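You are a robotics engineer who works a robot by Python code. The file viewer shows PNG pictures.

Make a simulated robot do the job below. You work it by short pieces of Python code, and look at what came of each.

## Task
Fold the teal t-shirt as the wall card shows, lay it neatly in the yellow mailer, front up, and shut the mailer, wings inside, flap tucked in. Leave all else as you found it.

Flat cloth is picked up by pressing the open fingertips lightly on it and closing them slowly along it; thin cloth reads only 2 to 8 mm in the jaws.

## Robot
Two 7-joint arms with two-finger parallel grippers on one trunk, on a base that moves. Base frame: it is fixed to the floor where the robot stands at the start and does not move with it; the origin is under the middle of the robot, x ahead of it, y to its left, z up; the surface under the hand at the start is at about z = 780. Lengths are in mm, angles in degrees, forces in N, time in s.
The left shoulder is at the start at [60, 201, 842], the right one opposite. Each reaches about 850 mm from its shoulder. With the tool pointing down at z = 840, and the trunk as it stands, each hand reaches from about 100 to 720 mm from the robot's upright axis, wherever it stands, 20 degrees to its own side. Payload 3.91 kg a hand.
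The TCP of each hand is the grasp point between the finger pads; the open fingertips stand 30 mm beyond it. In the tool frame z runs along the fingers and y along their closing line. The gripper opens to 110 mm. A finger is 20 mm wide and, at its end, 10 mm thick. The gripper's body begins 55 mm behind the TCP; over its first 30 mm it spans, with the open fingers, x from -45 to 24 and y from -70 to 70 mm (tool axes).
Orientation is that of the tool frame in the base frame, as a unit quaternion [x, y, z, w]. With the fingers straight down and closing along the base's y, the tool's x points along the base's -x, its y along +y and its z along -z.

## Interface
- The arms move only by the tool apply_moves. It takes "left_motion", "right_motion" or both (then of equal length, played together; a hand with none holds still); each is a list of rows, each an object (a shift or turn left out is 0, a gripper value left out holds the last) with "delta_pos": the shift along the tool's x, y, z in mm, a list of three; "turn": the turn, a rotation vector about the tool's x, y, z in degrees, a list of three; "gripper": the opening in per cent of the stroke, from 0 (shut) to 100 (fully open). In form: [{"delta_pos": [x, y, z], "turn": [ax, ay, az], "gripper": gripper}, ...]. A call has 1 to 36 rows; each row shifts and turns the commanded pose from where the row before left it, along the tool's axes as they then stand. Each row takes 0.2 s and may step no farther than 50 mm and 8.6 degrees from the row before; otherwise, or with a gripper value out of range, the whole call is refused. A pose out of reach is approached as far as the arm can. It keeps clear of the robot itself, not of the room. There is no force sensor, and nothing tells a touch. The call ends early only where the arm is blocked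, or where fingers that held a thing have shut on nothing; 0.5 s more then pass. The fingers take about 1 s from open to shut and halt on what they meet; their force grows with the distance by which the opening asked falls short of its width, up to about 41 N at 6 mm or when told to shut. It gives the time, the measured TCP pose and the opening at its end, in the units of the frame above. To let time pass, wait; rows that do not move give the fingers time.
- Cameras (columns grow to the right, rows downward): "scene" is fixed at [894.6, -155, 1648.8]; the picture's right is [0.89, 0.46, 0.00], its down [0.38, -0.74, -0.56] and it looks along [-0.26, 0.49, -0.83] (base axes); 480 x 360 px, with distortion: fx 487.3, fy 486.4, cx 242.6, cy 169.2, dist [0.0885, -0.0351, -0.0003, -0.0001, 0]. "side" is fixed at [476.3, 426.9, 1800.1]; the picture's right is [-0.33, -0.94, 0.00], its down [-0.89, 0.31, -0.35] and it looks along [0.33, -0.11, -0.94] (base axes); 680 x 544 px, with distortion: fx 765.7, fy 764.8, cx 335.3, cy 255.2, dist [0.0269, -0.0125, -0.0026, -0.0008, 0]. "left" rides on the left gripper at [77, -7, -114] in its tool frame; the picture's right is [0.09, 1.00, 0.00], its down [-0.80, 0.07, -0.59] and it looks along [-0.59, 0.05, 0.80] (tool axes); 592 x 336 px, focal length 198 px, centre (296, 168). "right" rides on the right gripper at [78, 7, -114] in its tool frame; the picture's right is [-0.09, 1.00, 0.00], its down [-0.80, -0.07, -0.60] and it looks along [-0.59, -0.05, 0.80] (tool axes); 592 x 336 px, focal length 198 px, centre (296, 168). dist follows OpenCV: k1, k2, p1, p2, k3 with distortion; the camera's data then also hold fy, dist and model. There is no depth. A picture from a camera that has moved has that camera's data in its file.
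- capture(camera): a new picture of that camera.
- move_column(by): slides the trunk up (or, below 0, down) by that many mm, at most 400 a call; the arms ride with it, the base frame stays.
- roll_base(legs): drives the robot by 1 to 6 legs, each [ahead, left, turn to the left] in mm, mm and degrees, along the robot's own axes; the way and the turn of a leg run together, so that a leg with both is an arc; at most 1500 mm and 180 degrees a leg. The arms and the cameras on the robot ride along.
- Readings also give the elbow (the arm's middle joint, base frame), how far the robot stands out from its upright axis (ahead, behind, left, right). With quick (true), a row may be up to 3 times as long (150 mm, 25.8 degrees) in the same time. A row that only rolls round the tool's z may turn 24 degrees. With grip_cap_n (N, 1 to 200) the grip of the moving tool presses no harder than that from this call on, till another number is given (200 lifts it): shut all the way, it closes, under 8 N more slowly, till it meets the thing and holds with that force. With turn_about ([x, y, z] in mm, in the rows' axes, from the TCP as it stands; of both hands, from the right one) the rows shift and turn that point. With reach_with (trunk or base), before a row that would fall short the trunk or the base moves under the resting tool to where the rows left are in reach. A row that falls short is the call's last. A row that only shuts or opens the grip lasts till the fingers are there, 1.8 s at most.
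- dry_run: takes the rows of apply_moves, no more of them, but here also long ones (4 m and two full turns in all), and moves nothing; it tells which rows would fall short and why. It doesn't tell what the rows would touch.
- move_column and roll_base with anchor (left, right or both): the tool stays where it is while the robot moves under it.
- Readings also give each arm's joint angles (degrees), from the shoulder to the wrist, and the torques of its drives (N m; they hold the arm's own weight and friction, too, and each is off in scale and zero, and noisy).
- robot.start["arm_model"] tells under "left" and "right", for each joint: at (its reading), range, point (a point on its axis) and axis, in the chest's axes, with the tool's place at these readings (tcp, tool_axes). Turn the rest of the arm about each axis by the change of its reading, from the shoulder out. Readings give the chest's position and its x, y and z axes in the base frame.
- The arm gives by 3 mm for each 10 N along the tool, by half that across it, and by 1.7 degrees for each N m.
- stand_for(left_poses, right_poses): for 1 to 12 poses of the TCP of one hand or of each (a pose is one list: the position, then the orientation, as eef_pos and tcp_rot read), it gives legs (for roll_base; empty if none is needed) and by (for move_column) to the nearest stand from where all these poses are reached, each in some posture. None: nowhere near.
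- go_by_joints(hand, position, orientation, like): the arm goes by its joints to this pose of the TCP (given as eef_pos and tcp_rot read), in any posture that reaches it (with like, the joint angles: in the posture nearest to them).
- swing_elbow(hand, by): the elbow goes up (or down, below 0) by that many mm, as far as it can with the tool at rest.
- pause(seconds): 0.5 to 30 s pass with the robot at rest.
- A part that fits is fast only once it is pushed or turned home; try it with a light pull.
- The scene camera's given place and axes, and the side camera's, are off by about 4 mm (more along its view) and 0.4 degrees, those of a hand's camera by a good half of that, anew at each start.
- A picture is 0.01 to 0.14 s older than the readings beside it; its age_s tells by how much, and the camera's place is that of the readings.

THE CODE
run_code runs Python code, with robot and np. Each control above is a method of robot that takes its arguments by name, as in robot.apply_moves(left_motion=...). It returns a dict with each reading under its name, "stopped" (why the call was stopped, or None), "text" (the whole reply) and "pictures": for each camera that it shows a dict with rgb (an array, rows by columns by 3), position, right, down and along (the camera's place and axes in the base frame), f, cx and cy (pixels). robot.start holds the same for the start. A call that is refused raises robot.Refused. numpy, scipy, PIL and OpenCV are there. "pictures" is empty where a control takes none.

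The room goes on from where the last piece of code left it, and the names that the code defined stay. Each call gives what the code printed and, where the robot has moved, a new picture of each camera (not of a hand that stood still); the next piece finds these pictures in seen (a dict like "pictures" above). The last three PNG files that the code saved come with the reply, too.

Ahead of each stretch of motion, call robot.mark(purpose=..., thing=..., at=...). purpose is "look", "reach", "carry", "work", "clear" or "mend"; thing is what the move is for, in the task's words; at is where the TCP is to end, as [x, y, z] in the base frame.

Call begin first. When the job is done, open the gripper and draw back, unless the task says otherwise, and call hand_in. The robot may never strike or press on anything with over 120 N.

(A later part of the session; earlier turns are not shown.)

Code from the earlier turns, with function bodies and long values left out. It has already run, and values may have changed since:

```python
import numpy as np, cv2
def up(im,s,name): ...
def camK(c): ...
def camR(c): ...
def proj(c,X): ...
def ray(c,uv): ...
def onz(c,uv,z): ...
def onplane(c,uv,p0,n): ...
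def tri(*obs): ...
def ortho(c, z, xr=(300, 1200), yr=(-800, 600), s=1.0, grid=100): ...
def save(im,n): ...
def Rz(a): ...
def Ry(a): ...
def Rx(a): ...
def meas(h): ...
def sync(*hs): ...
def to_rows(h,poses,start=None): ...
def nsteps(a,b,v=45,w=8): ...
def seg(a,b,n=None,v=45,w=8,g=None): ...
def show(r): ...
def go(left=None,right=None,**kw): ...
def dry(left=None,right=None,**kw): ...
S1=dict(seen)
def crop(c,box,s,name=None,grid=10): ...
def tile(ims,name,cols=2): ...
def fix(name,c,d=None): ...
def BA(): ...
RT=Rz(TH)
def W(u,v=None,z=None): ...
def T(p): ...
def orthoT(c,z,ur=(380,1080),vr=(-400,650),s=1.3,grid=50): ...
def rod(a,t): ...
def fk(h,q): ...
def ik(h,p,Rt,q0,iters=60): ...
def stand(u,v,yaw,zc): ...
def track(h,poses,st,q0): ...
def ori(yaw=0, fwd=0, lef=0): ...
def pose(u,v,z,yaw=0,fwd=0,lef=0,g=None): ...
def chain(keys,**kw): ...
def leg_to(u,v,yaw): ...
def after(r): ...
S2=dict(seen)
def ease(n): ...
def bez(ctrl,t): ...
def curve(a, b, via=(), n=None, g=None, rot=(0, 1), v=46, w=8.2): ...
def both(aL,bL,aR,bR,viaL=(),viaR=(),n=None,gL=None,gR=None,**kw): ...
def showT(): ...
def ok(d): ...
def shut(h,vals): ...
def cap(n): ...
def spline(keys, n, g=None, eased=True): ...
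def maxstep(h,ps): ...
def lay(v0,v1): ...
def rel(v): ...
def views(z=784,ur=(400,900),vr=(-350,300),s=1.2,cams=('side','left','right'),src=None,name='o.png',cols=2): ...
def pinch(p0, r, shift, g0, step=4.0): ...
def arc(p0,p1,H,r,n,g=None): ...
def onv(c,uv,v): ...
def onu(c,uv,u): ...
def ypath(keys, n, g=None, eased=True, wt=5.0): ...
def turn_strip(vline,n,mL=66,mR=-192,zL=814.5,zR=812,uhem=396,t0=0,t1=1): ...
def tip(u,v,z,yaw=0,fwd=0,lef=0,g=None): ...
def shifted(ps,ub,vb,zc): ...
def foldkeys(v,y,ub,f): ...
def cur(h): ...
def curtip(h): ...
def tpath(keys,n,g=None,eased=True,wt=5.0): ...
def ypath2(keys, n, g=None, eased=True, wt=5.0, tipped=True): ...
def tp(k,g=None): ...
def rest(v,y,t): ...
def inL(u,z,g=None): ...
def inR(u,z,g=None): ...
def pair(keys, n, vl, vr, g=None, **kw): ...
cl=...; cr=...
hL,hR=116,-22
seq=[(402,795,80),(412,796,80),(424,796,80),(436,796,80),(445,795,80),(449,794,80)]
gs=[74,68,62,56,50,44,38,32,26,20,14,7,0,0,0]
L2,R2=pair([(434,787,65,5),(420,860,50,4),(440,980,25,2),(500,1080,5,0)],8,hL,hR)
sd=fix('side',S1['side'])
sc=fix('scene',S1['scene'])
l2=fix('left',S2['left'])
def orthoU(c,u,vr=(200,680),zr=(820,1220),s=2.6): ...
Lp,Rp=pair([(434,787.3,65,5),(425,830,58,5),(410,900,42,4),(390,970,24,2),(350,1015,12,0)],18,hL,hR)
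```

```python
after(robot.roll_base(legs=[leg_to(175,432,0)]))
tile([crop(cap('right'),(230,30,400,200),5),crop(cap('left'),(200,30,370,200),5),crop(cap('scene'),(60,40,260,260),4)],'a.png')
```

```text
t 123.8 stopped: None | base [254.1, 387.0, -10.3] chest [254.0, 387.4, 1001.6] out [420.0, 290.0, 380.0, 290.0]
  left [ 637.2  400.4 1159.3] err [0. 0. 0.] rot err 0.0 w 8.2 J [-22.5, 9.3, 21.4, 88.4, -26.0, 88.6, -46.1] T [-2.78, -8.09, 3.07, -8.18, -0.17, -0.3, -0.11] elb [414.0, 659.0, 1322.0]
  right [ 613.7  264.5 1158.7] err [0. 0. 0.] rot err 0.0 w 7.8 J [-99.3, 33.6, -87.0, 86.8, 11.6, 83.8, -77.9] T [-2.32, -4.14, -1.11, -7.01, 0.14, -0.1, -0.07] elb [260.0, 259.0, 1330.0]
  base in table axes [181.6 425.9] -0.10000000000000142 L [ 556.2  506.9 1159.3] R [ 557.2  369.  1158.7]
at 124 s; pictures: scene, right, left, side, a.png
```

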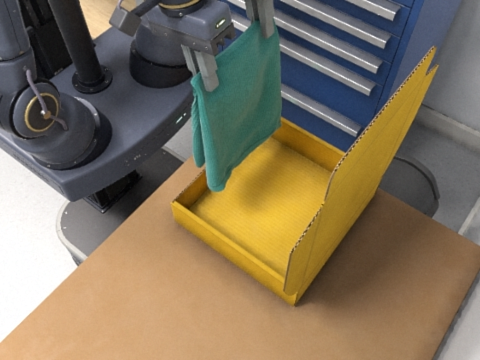

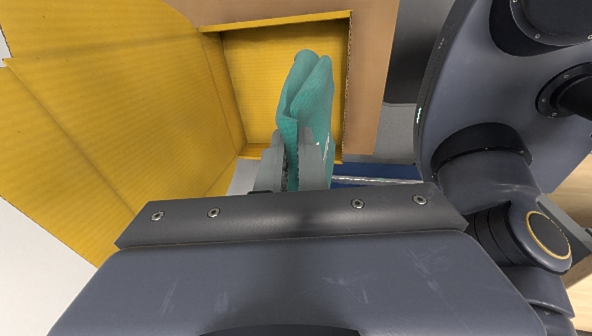

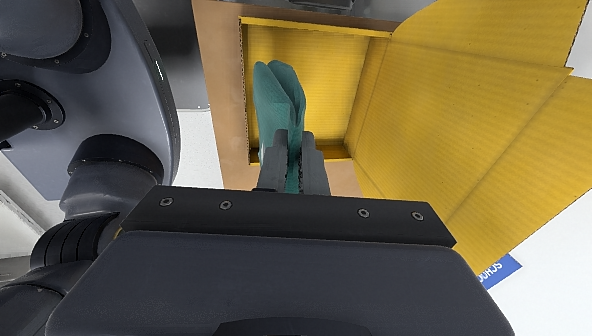

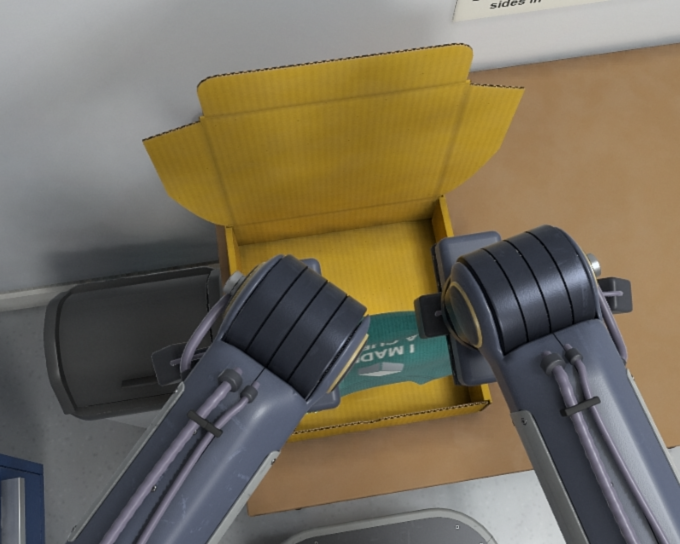

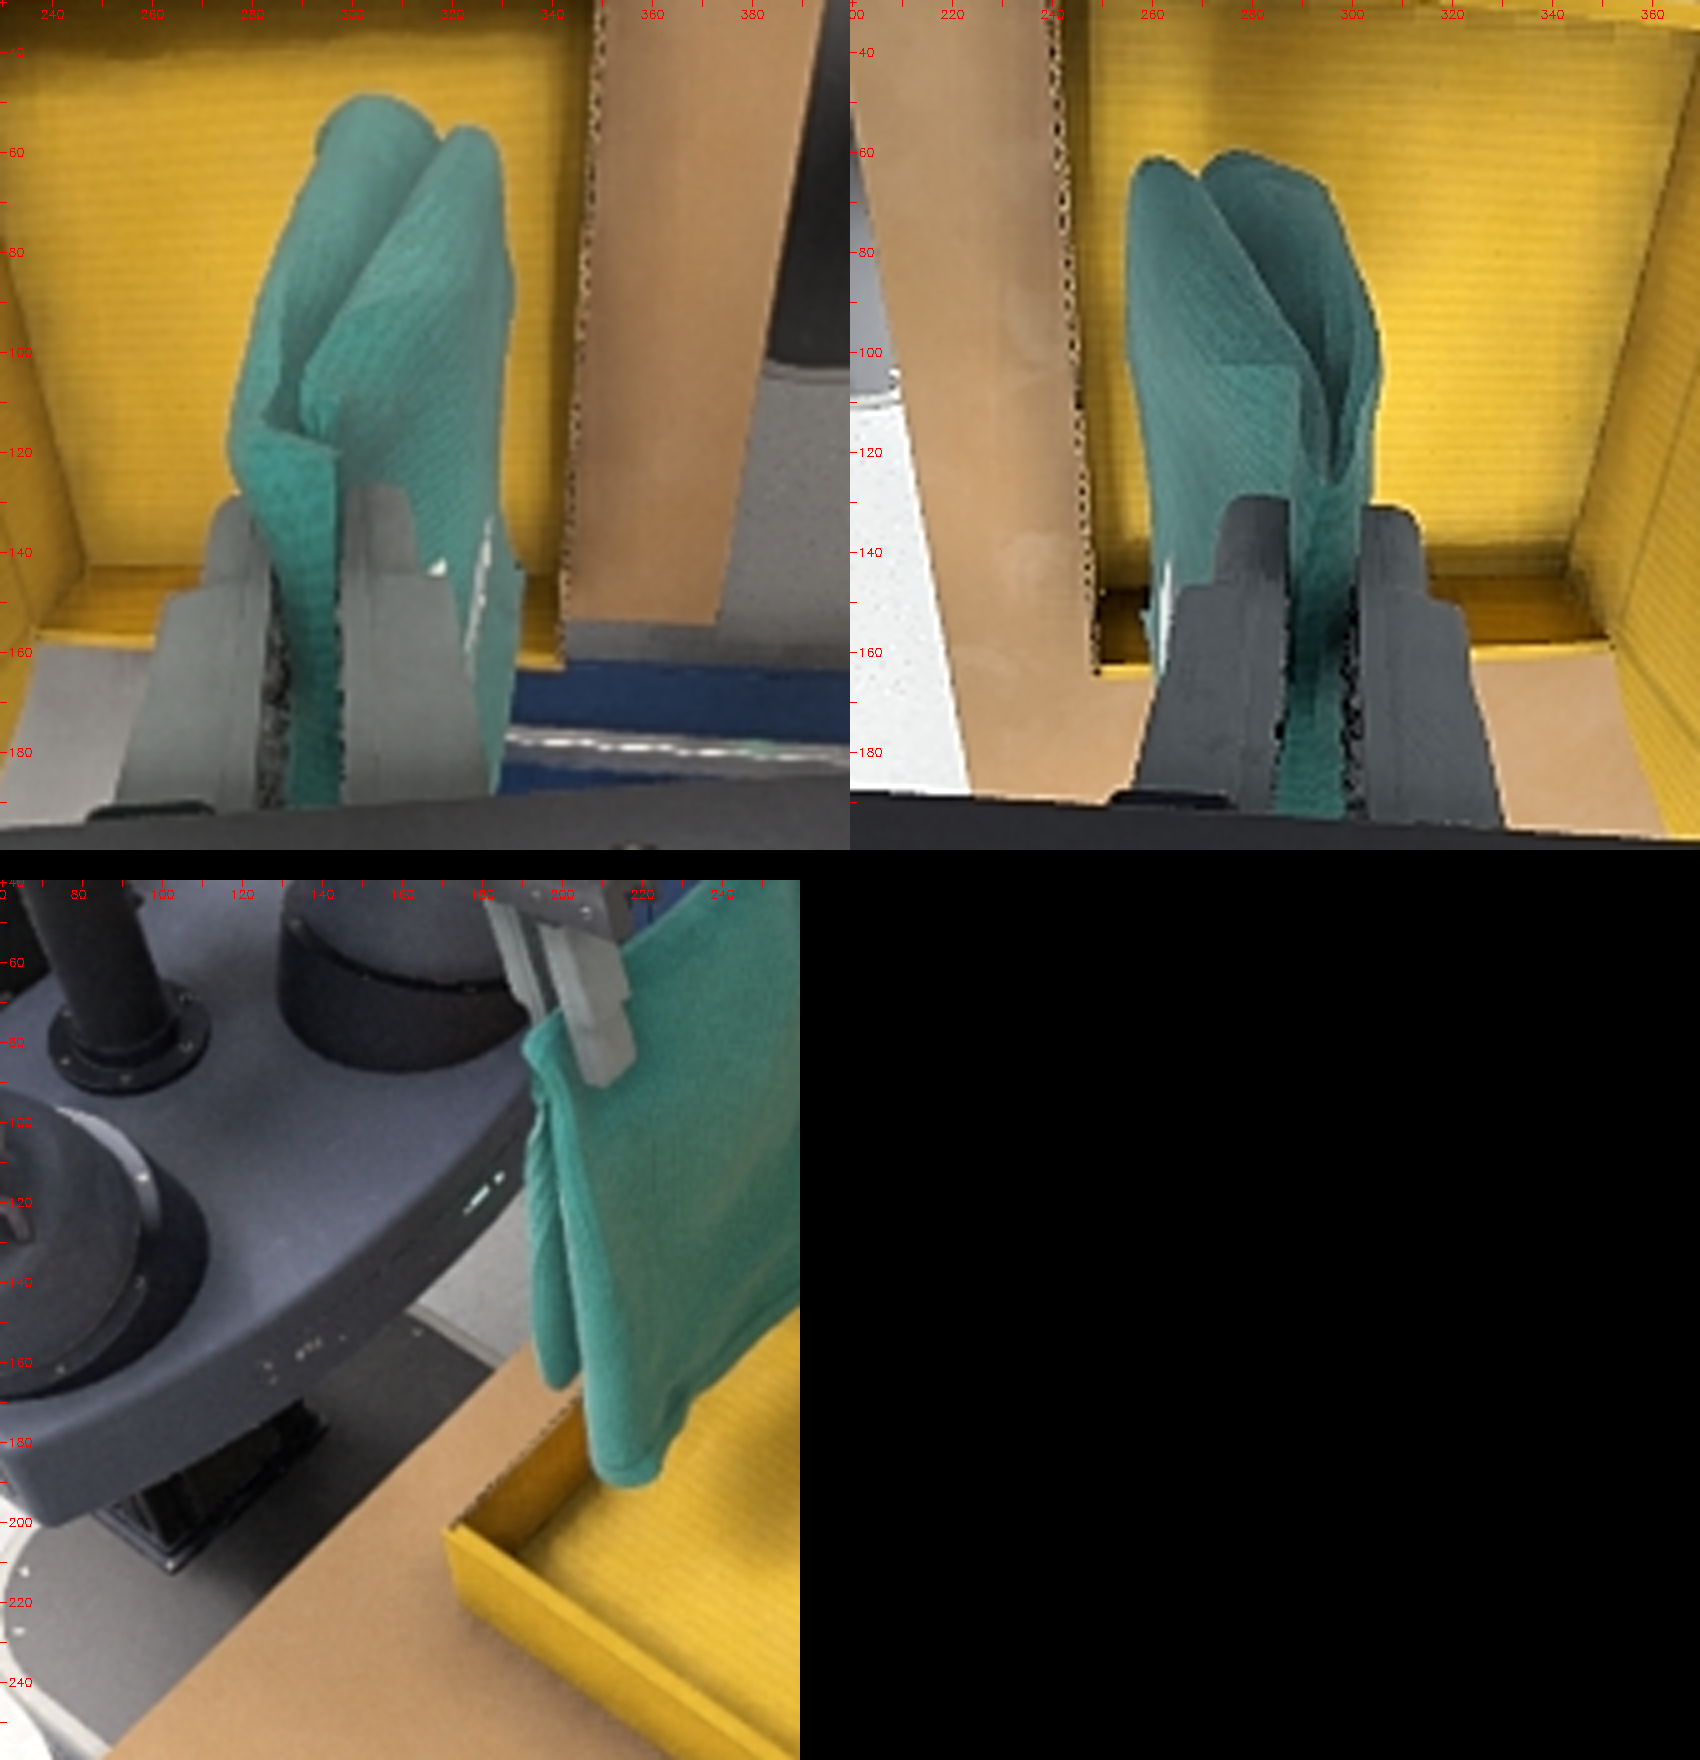

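```python
sc=fix('scene',seen['scene']);cr=fix('right',seen['right']);cl=fix('left',seen['left']);sd=fix('side',seen['side'])
for n,o in [('hem R',[(sc,(215,190)),(cr,(303,50))]),('shoulder R',[(sc,(199,166)),(cr,(323,56))]),('hem L',[(sc,(280,126)),(cl,(288,64))]),('collar tip L',[(cr,(334,144)),(sd,(356,391))]),('collar tip R',[(cl,(258,152)),(sd,(420,383))])]:
    X,e=tri(*o);print(n,T(X),e)
showT()
```

```text
hem R [591.7 332.5 909.7] [array([-0.6,  0.3]), array([-0.3,  0.7])]
shoulder R [555.8 336.5 949.6] [array([-0.1,  0.1]), array([-0.1,  0.2])]
hem L [595.5 528.4 902.1] [array([-0.6,  0. ]), array([ 0.6, -0.4])]
collar tip L [535.  456.2 985.4] [array([-0.,  0.]), array([0., 0.])]
collar tip R [539.3 381.4 944.8] [array([0.3, 0.1]), array([-0. ,  0.5])]
   left table axes [ 556.2  506.9 1159.3] tip [ 562.3  507.  1129.9]
   right table axes [ 557.2  369.  1158.7] tip [ 563.3  369.1 1129.3]
at 124 s; pictures: none, as the robot has not moved
```

```python
hL,hR=509,371
keys=[(562.7,1129.6,12,0,-2),(505,1122,10,0,-1),(470,1075,6,0,0),(478,1025,4,0,0),(540,1005,2,0,0),(600,972,2,0,0),(645,918,6,0,0),(678,858,12,0,0),(705,822,17,0,0),(738,806,21,0,0)]
Lp,Rp=pair(keys,34,hL,hR)
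print(maxstep('left',Lp),maxstep('right',Rp))
if ok(dry(Lp,Rp)):
    go(Lp,Rp);showT()
```

```text
(np.float64(23.7), np.float64(1.5)) (np.float64(23.7), np.float64(1.5))
every row is in reach
t 132.3 stopped: None | base [254.0, 386.9, -10.3] chest [255.0, 387.0, 1001.5] out [580.0, 290.0, 290.0, 300.0]
  left [806.2 371.6 834.3] err [ 0.3 -0.6  0.3] rot err 0.1 w 8.2 J [-16.8, 46.1, -0.8, 97.5, -51.6, 30.6, -33.5] T [-6.04, -18.83, 3.05, -5.58, -0.3, -0.53, -0.08] elb [580.0, 547.0, 1246.0]
  right [781.6 236.1 835. ] err [ 0.1 -0.3  1. ] rot err 0.3 w 7.8 J [-53.1, 61.8, -51.0, 95.2, 37.3, 28.1, -98.5] T [-5.26, -12.68, -2.69, -4.27, 0.21, -0.46, -0.01] elb [482.0, 312.0, 1234.0]
   left table axes [727.7 508.5 834.3] tip [738.4 508.5 806.3]
   right table axes [727.4 370.8 835. ] tip [738.  370.7 806.9]
at 132 s; pictures: scene, right, left, side
```

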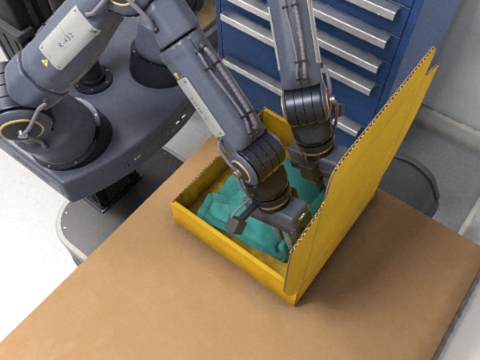

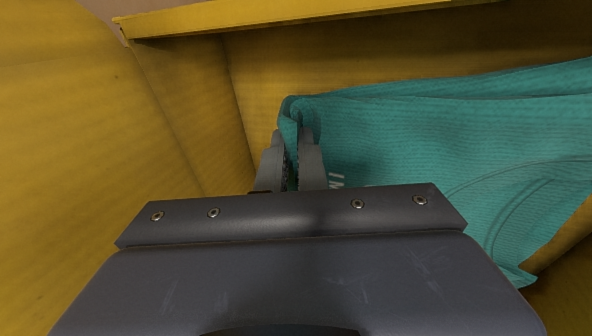

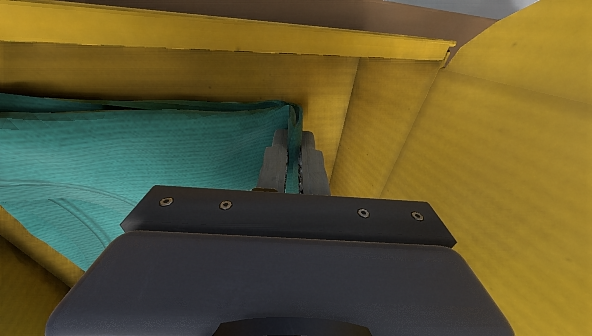

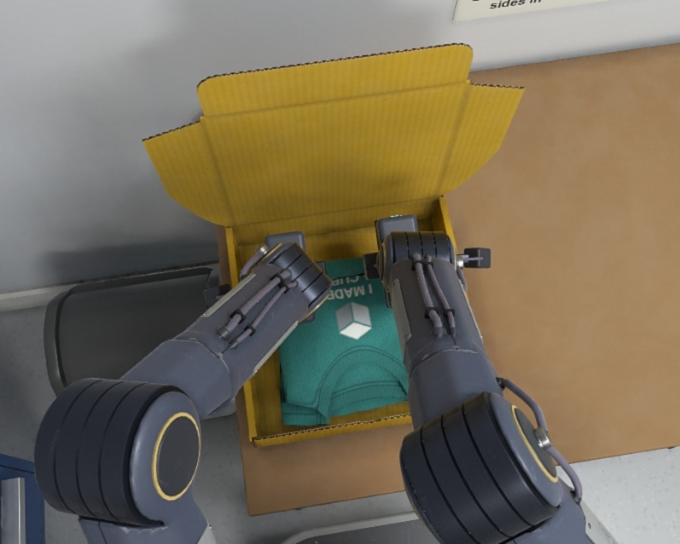

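```python
views(z=800,cams=('side','scene'),ur=(490,830),vr=(260,610),s=2.2)
crop(cap('side'),(260,300,440,450),7,'a.png')
crop(cap('scene'),(160,130,320,290),7,'b.png')
```

```text
at 132 s; pictures: o.png, a.png, b.png
```

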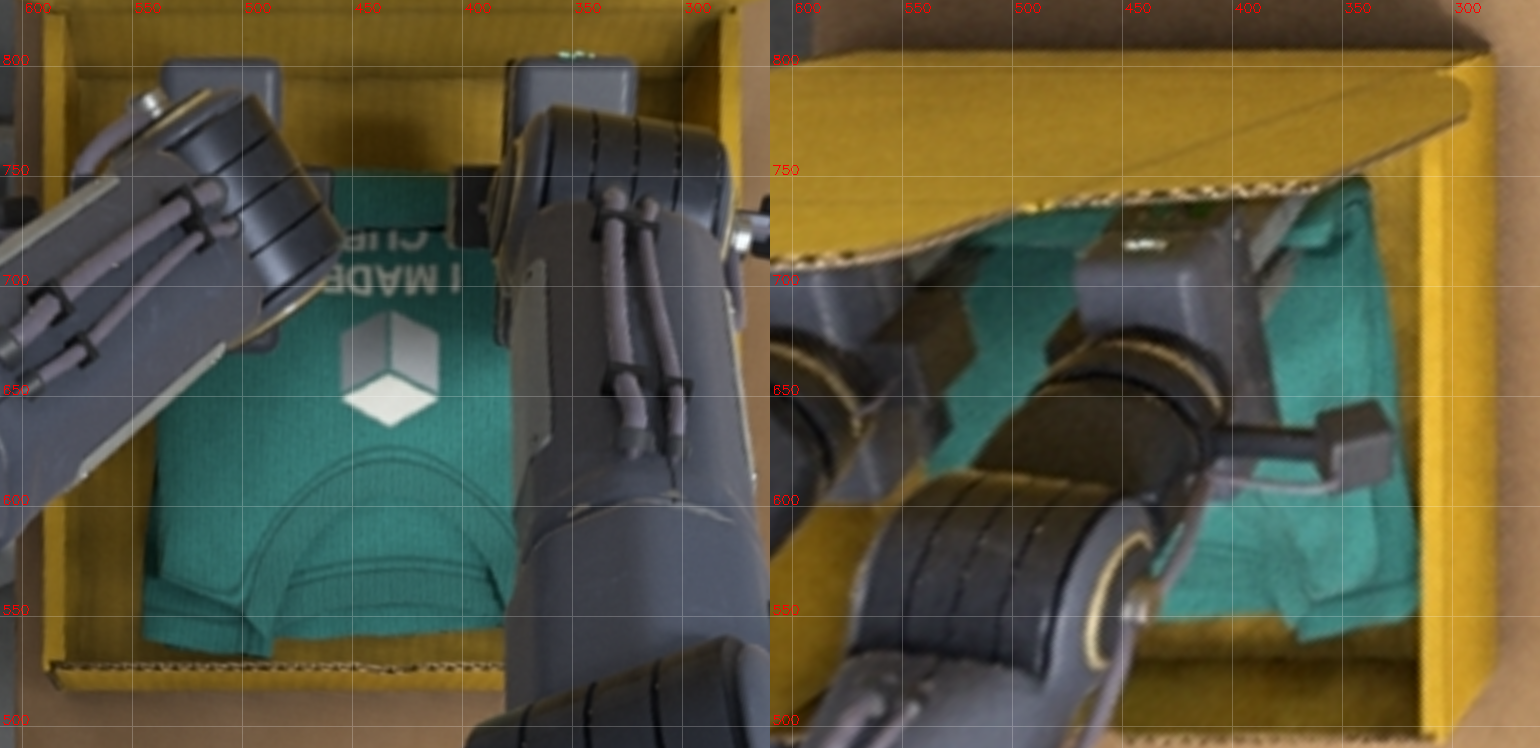

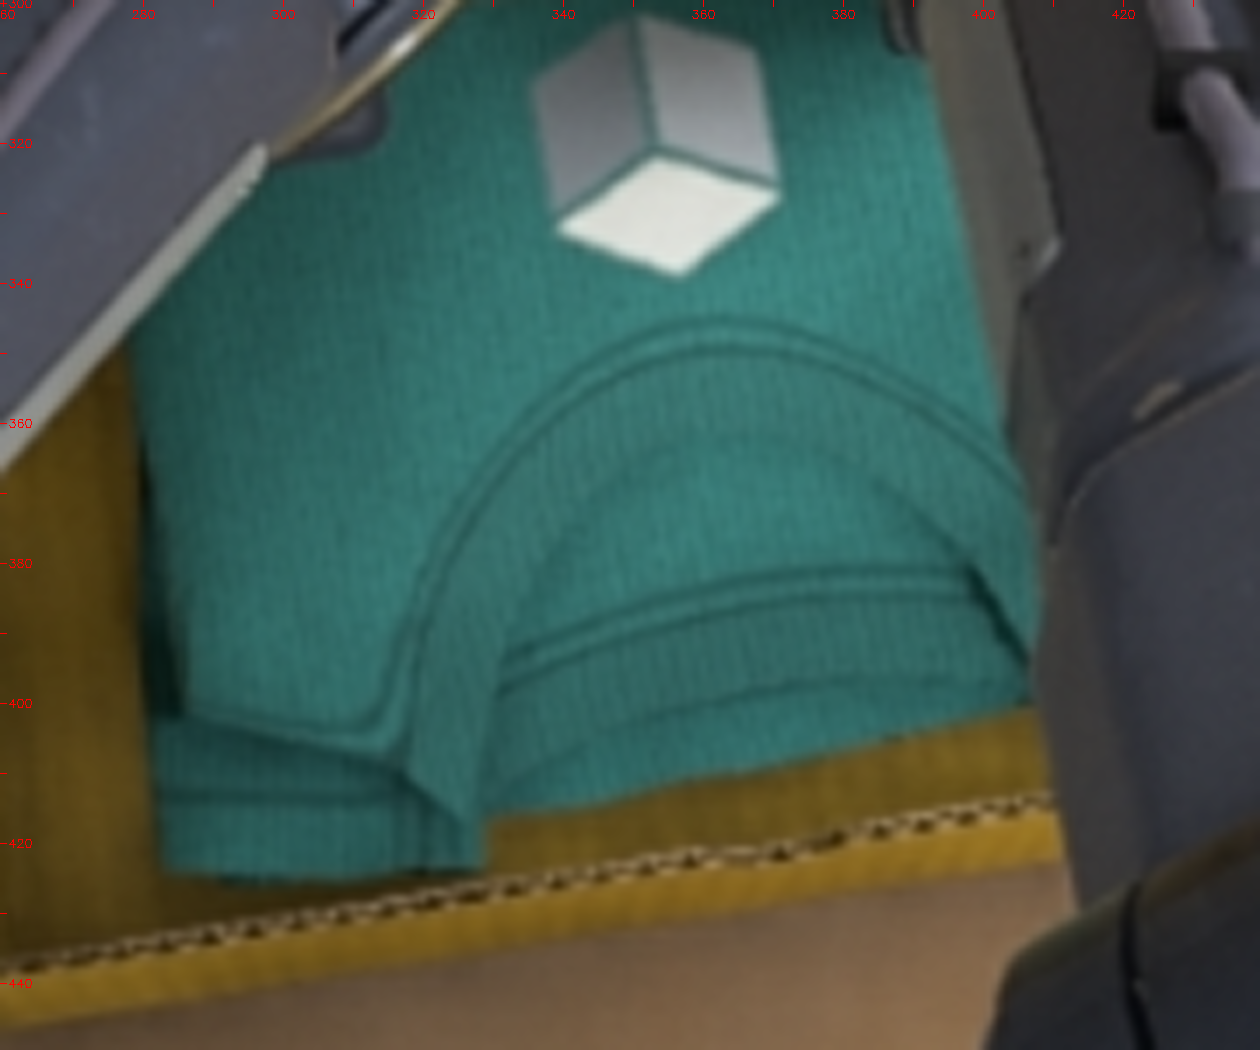

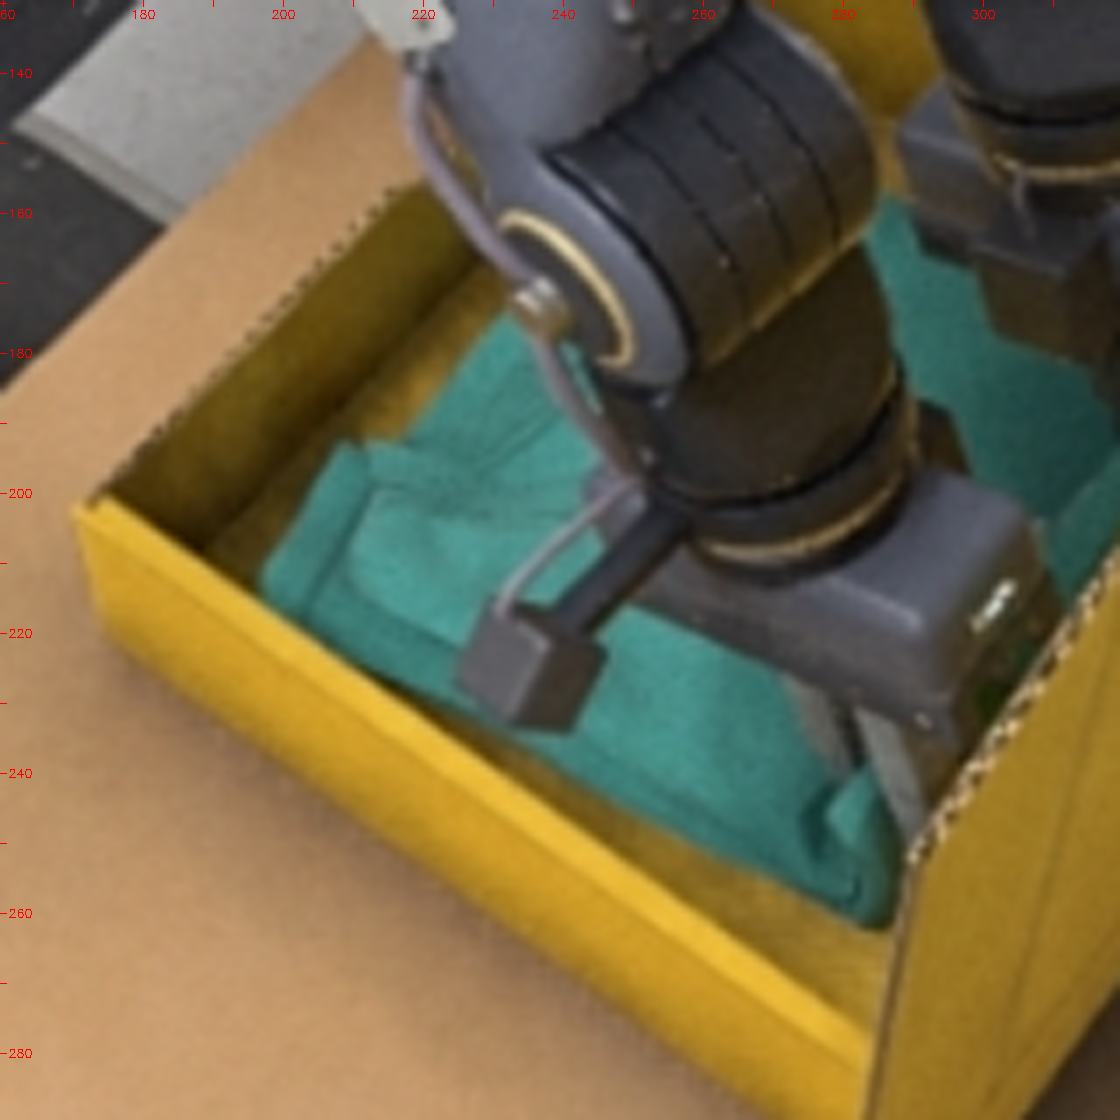

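```python
seq=[(742,804,22,0),(745,802,22,0),(746,803,22,18),(750,807,23,28),(756,812,24,36),(762,817,26,38),(762,828,26,38),(755,850,25,38)]
Lp=[tp((u,hL,z,-90,f),g) for u,z,f,g in seq];Rp=[tp((u,hR,z,90,f),g) for u,z,f,g in seq]
go(Lp[:2],Rp[:2])
robot.mark(purpose='clear',thing='folded t-shirt',at=list(W(680,600,980)))
L2=ypath2([(755,hL,850,-90,25),(735,hL+15,900,-90,20),(690,580,950,-90,10),(670,620,960,-90,5)],8,g=38)
R2=ypath2([(755,hR,850,90,25),(735,hR-15,900,90,20),(690,292,950,90,10),(670,252,960,90,5)],8,g=38)
print(maxstep('left',Lp[2:]+L2))
if ok(dry(Lp[2:]+L2,Rp[2:]+R2)):
    go(Lp[2:]+L2,Rp[2:]+R2);showT()
    views(z=800,cams=('side','scene','left','right'),ur=(490,830),vr=(260,610),s=2.2)
```

```text
t 133.3 stopped: None | base [254.0, 386.9, -10.3] chest [254.7, 387.1, 1001.5] out [580.0, 290.0, 290.0, 300.0]
  left [811.6 370.3 830.2] err [-0.7 -0.7  0.4] rot err 0.2 w 8.2 J [-17.3, 47.1, -1.8, 96.8, -52.7, 29.5, -32.4] T [-6.26, -18.77, 2.79, -5.92, -0.25, -0.59, -0.08] elb [582.0, 542.0, 1243.0]
  right [787.  234.3 831.3] err [-0.9 -0.9  1.5] rot err 0.1 w 7.8 J [-52.2, 62.1, -50.1, 95.0, 37.7, 25.9, -99.1] T [-4.35, -12.37, -2.02, -4.45, 0.23, -0.55, -0.06] elb [486.0, 310.0, 1231.0]
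(np.float64(29.9), np.float64(3.4))
every row is in reach
t 136.8 stopped: None | base [254.0, 386.9, -10.3] chest [254.7, 387.1, 1001.3] out [540.0, 290.0, 380.0, 300.0]
  left [766.3 491.2 990. ] err [-0.3 -0.8  0.1] rot err 0.2 w 42.8 J [-2.4, 23.0, 10.5, 92.4, -27.3, 66.5, -67.2] T [-5.21, -14.26, 3.75, -7.48, -0.14, -0.13, -0.04] elb [495.0, 651.0, 1296.0]
  right [701.4 129.6 990.4] err [-0.1 -0.2  0.5] rot err 0.1 w 42.5 J [-57.2, 41.5, -69.7, 92.0, 21.0, 64.8, -103.0] T [-5.15, -7.74, -1.1, -6.49, 0.27, 0.01, 0.06] elb [411.0, 245.0, 1304.0]
   left table axes [667.2 619.1 990. ] tip [669.9 619.2 960.1]
   right table axes [667.4 251.8 990.4] tip [670.  251.8 960.5]
at 137 s; pictures: scene, right, left, side, o.png
```

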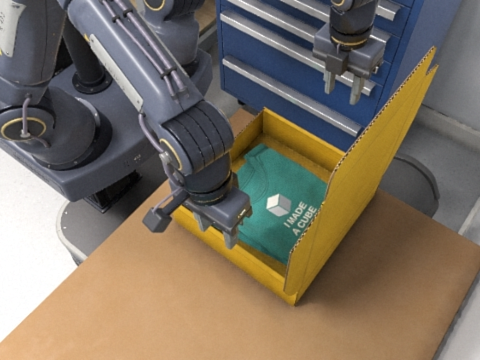

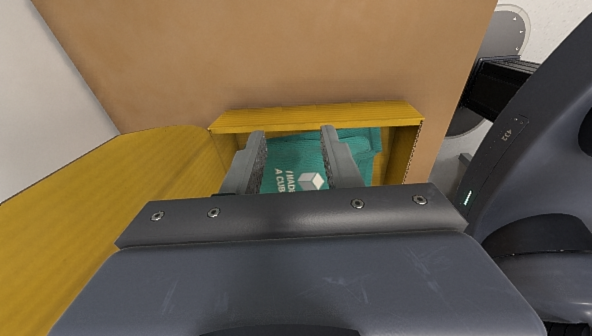

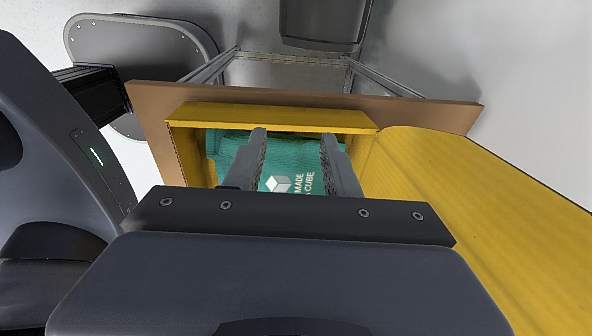

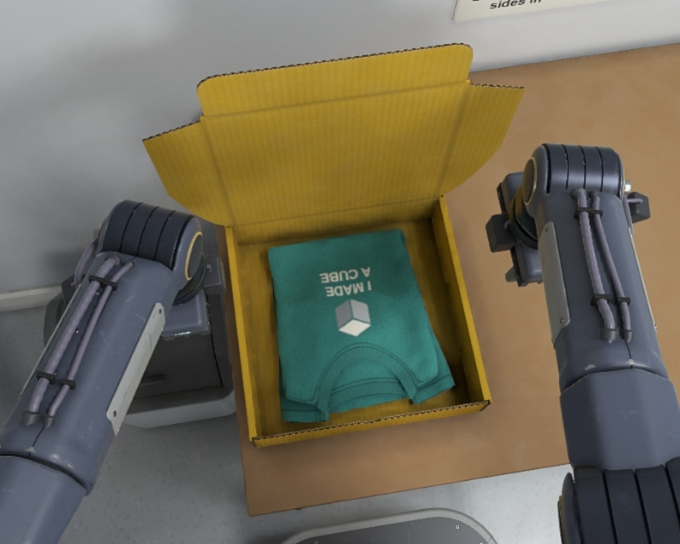

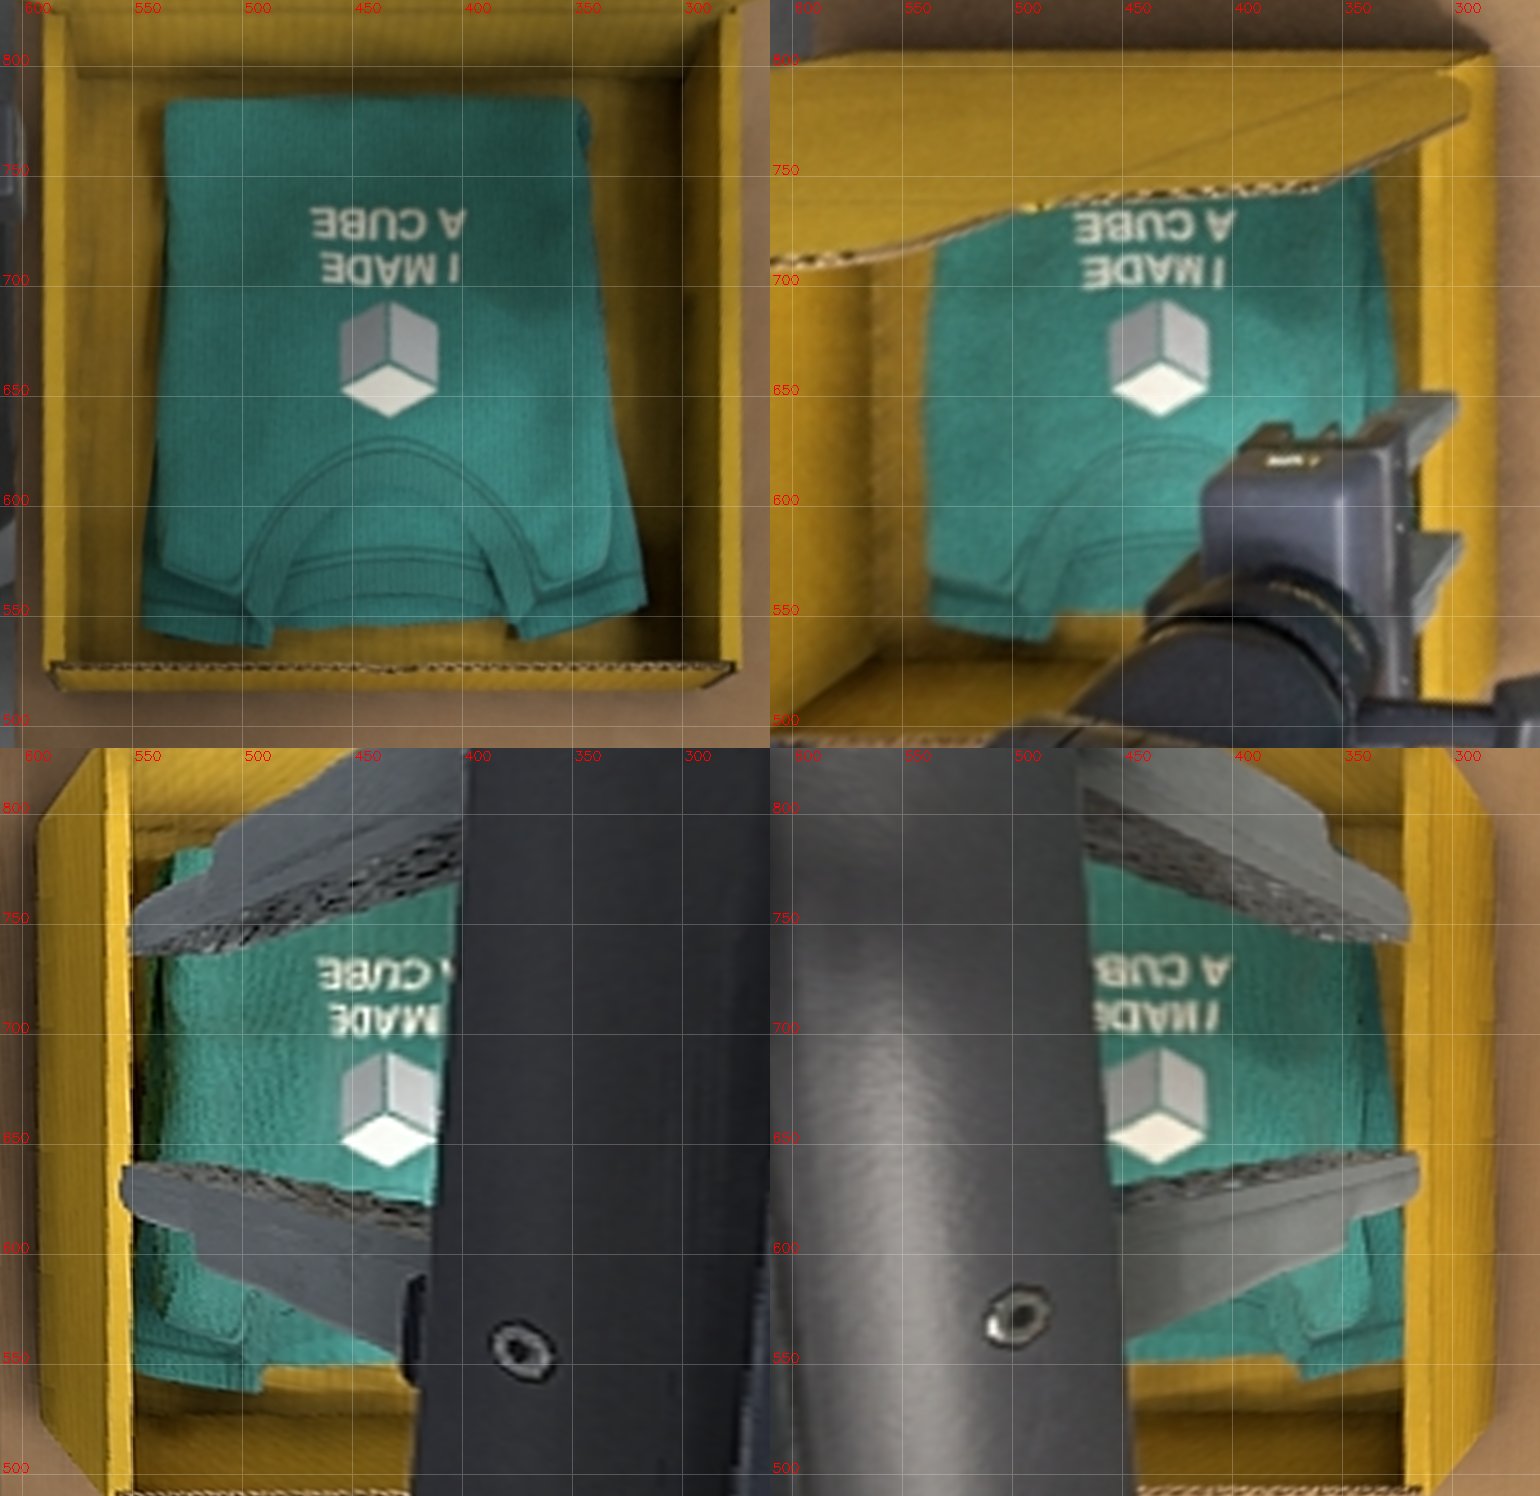

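```python
S9=dict(seen)
robot.mark(purpose='work',thing='folded t-shirt: square the hem corners',at=list(W(588,545,818)))
Lp=ypath2([curtip('left')+(-90,5),(620,582,925,-90,2),(590,562,880,-90,0),(588,561,830,-90,0)],9,g=38)
Rp=ypath2([curtip('right')+(90,5),(620,292,925,90,2),(590,311,880,90,0),(588,310,830,90,0)],9,g=38)
if ok(dry(Lp+[tp((588,545,788,-90))],Rp+[tp((588,324,788,90))])):
    go(Lp,Rp);showT()
    tile([crop(cap('right'),(180,40,420,200),5),crop(cap('left'),(180,40,420,200),5)],'a.png',1)
```

```text
every row is in reach
t 139.7 stopped: None | base [254.0, 386.9, -10.3] chest [254.6, 387.1, 1001.6] out [460.0, 290.0, 350.0, 300.0]
  left [678.3 447.7 860. ] err [ 0.2 -0.3  0. ] rot err 0.4 w 42.8 J [-7.5, 31.0, 7.9, 113.4, -34.0, 46.1, -49.5] T [-4.67, -14.5, 3.74, -4.93, 0.0, -0.08, -0.1] elb [531.0, 621.0, 1282.0]
  right [634.4 200.2 860.4] err [ 0.8 -0.8  0.4] rot err 0.3 w 42.5 J [-59.6, 49.1, -59.0, 112.4, 30.0, 45.2, -102.2] T [-4.47, -8.57, -1.44, -4.54, 0.28, -0.03, -0.06] elb [426.0, 284.0, 1285.0]
   left table axes [588.3 560.7 860. ] tip [588.5 560.8 830. ]
   right table axes [588.9 309.4 860.4] tip [589.  309.4 830.4]
at 140 s; pictures: scene, right, left, side, a.png
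```

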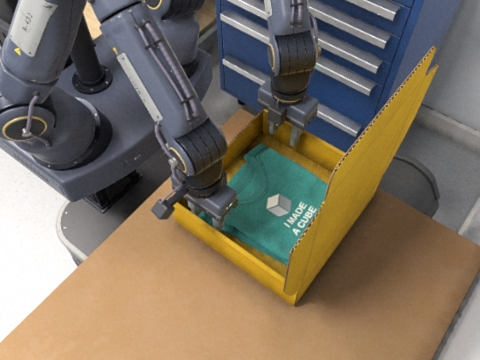

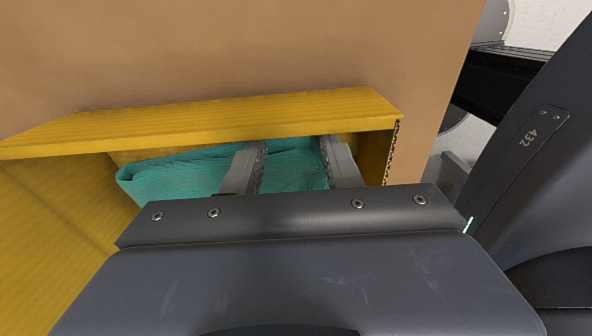

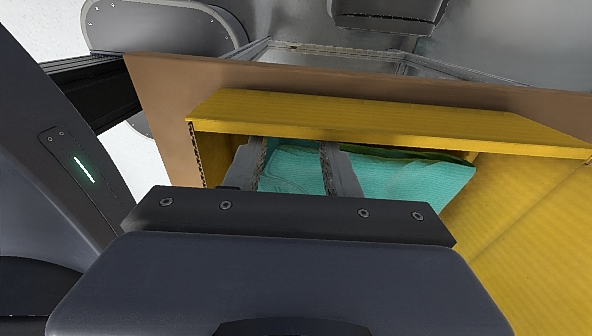

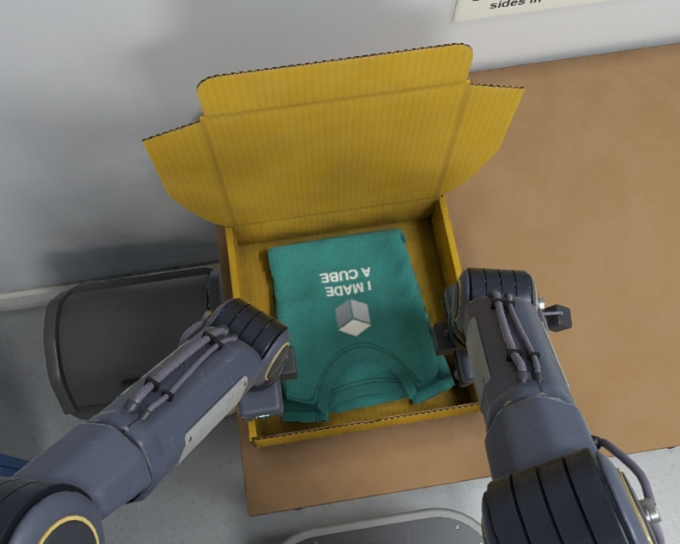

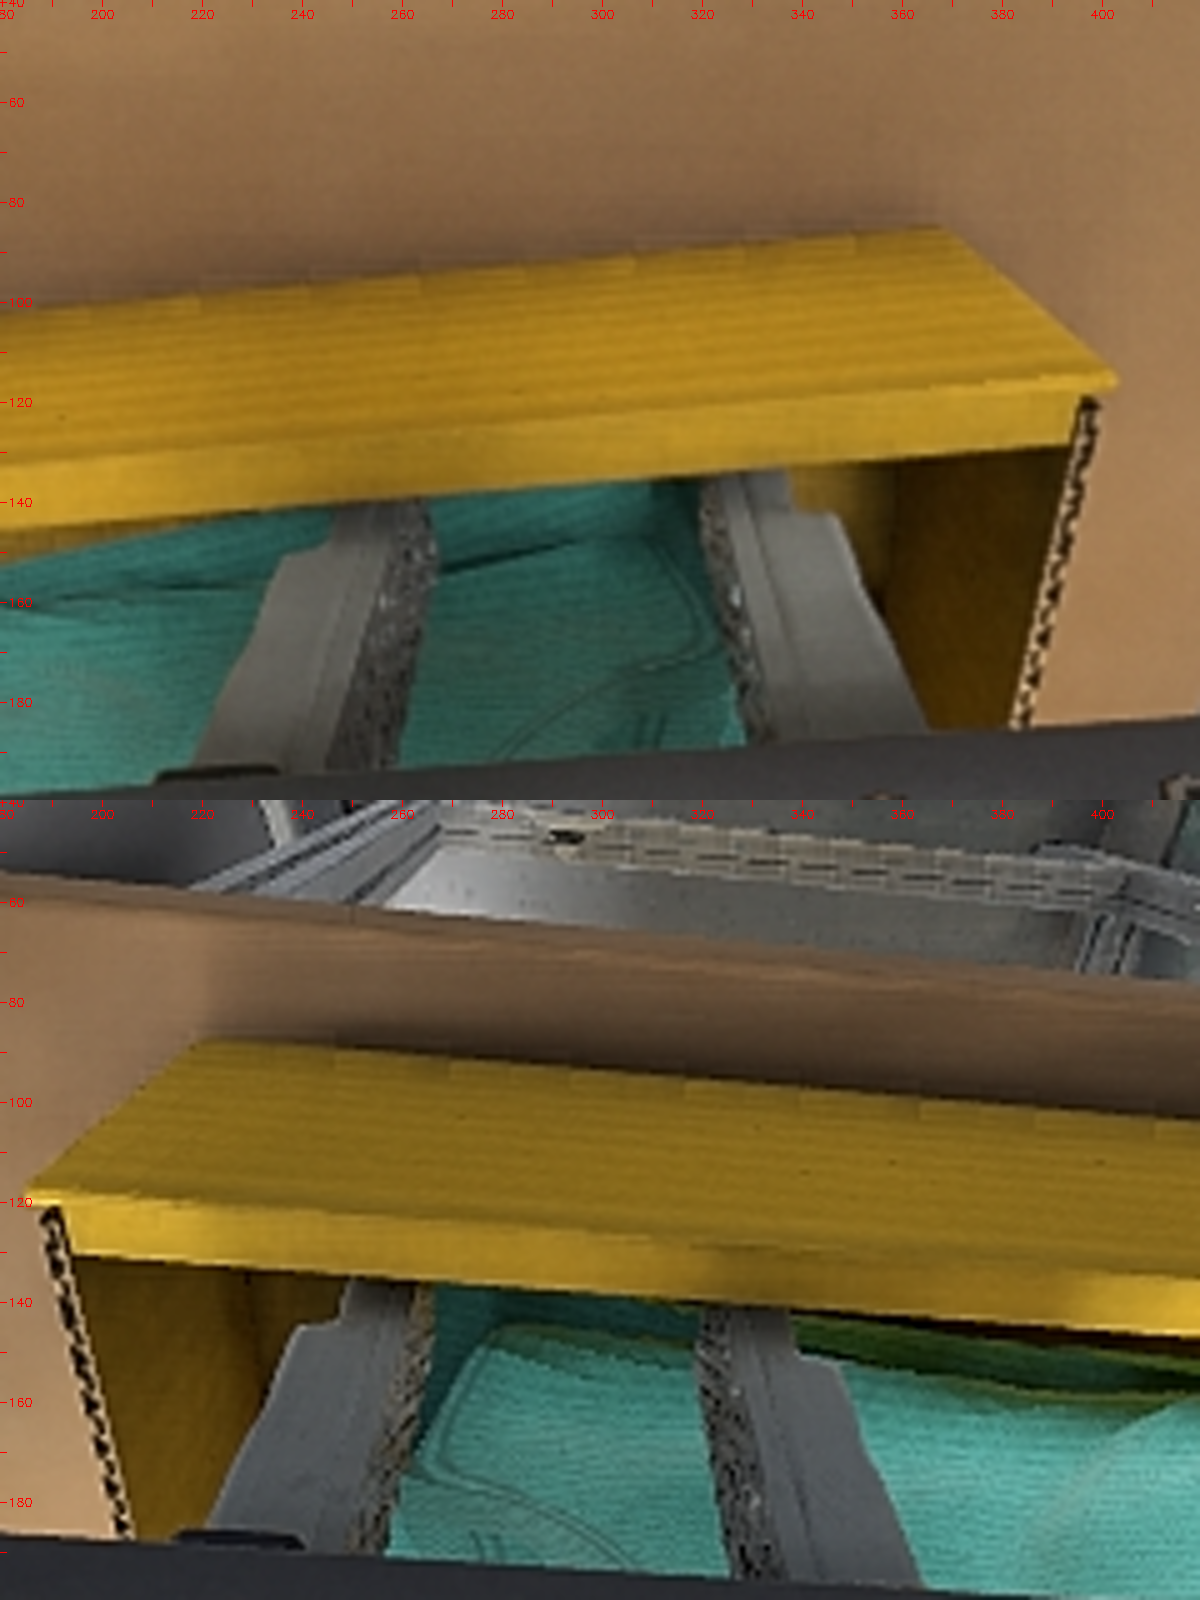

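```python
sL=[(561,815),(561,800),(561,790),(560,787.5),(556,787.5),(552,787.5),(548,787.5),(545,787.5),(545,788),(549,791),(554,805),(557,830),(560,865)]
sR=[(309.5,815),(309.5,800),(309.5,790),(311,787.5),(315,787.5),(319,787.5),(323,787.5),(327,787.5),(327,788),(322,791),(316,805),(313,830),(311,865)]
Lp=[tp((588,v,z,-90)) for v,z in sL];Rp=[tp((588,v,z,90)) for v,z in sR]
L2=ypath2([(588,560,865,-90,0),(610,590,930,-90,2),(650,625,990,-90,5)],6);R2=ypath2([(588,311,865,90,0),(610,282,930,90,2),(650,247,990,90,5)],6)
if ok(dry(Lp+L2,Rp+R2)):
    go(Lp+L2,Rp+R2);showT()
    views(z=800,cams=('side','scene','left','right'),ur=(490,830),vr=(260,610),s=2.2)
```

```text
every row is in reach
t 144.1 stopped: None | base [254.0, 386.9, -10.3] chest [254.5, 387.1, 1001.6] out [520.0, 290.0, 380.0, 300.0]
  left [ 747.8  500.3 1020.3] err [-0.  -0.2  0.4] rot err 0.2 w 41.8 J [-2.5, 18.2, 11.4, 93.2, -25.6, 70.5, -68.6] T [-4.66, -12.92, 3.86, -6.94, -0.16, -0.39, -0.07] elb [470.0, 660.0, 1305.0]
  right [ 681.1  127.7 1020.3] err [ 0.2 -0.8  0.4] rot err 0.1 w 41.5 J [-62.7, 37.6, -74.1, 93.0, 18.0, 68.0, -101.8] T [-4.85, -7.13, -1.43, -6.24, 0.22, -0.14, 0.05] elb [383.0, 240.0, 1316.0]
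   left table axes [ 647.4  624.8 1020.3] tip [649.9 624.8 990.4]
   right table axes [ 647.7  246.3 1020.3] tip [650.4 246.3 990.4]
at 144 s; pictures: scene, right, left, side, o.png
```

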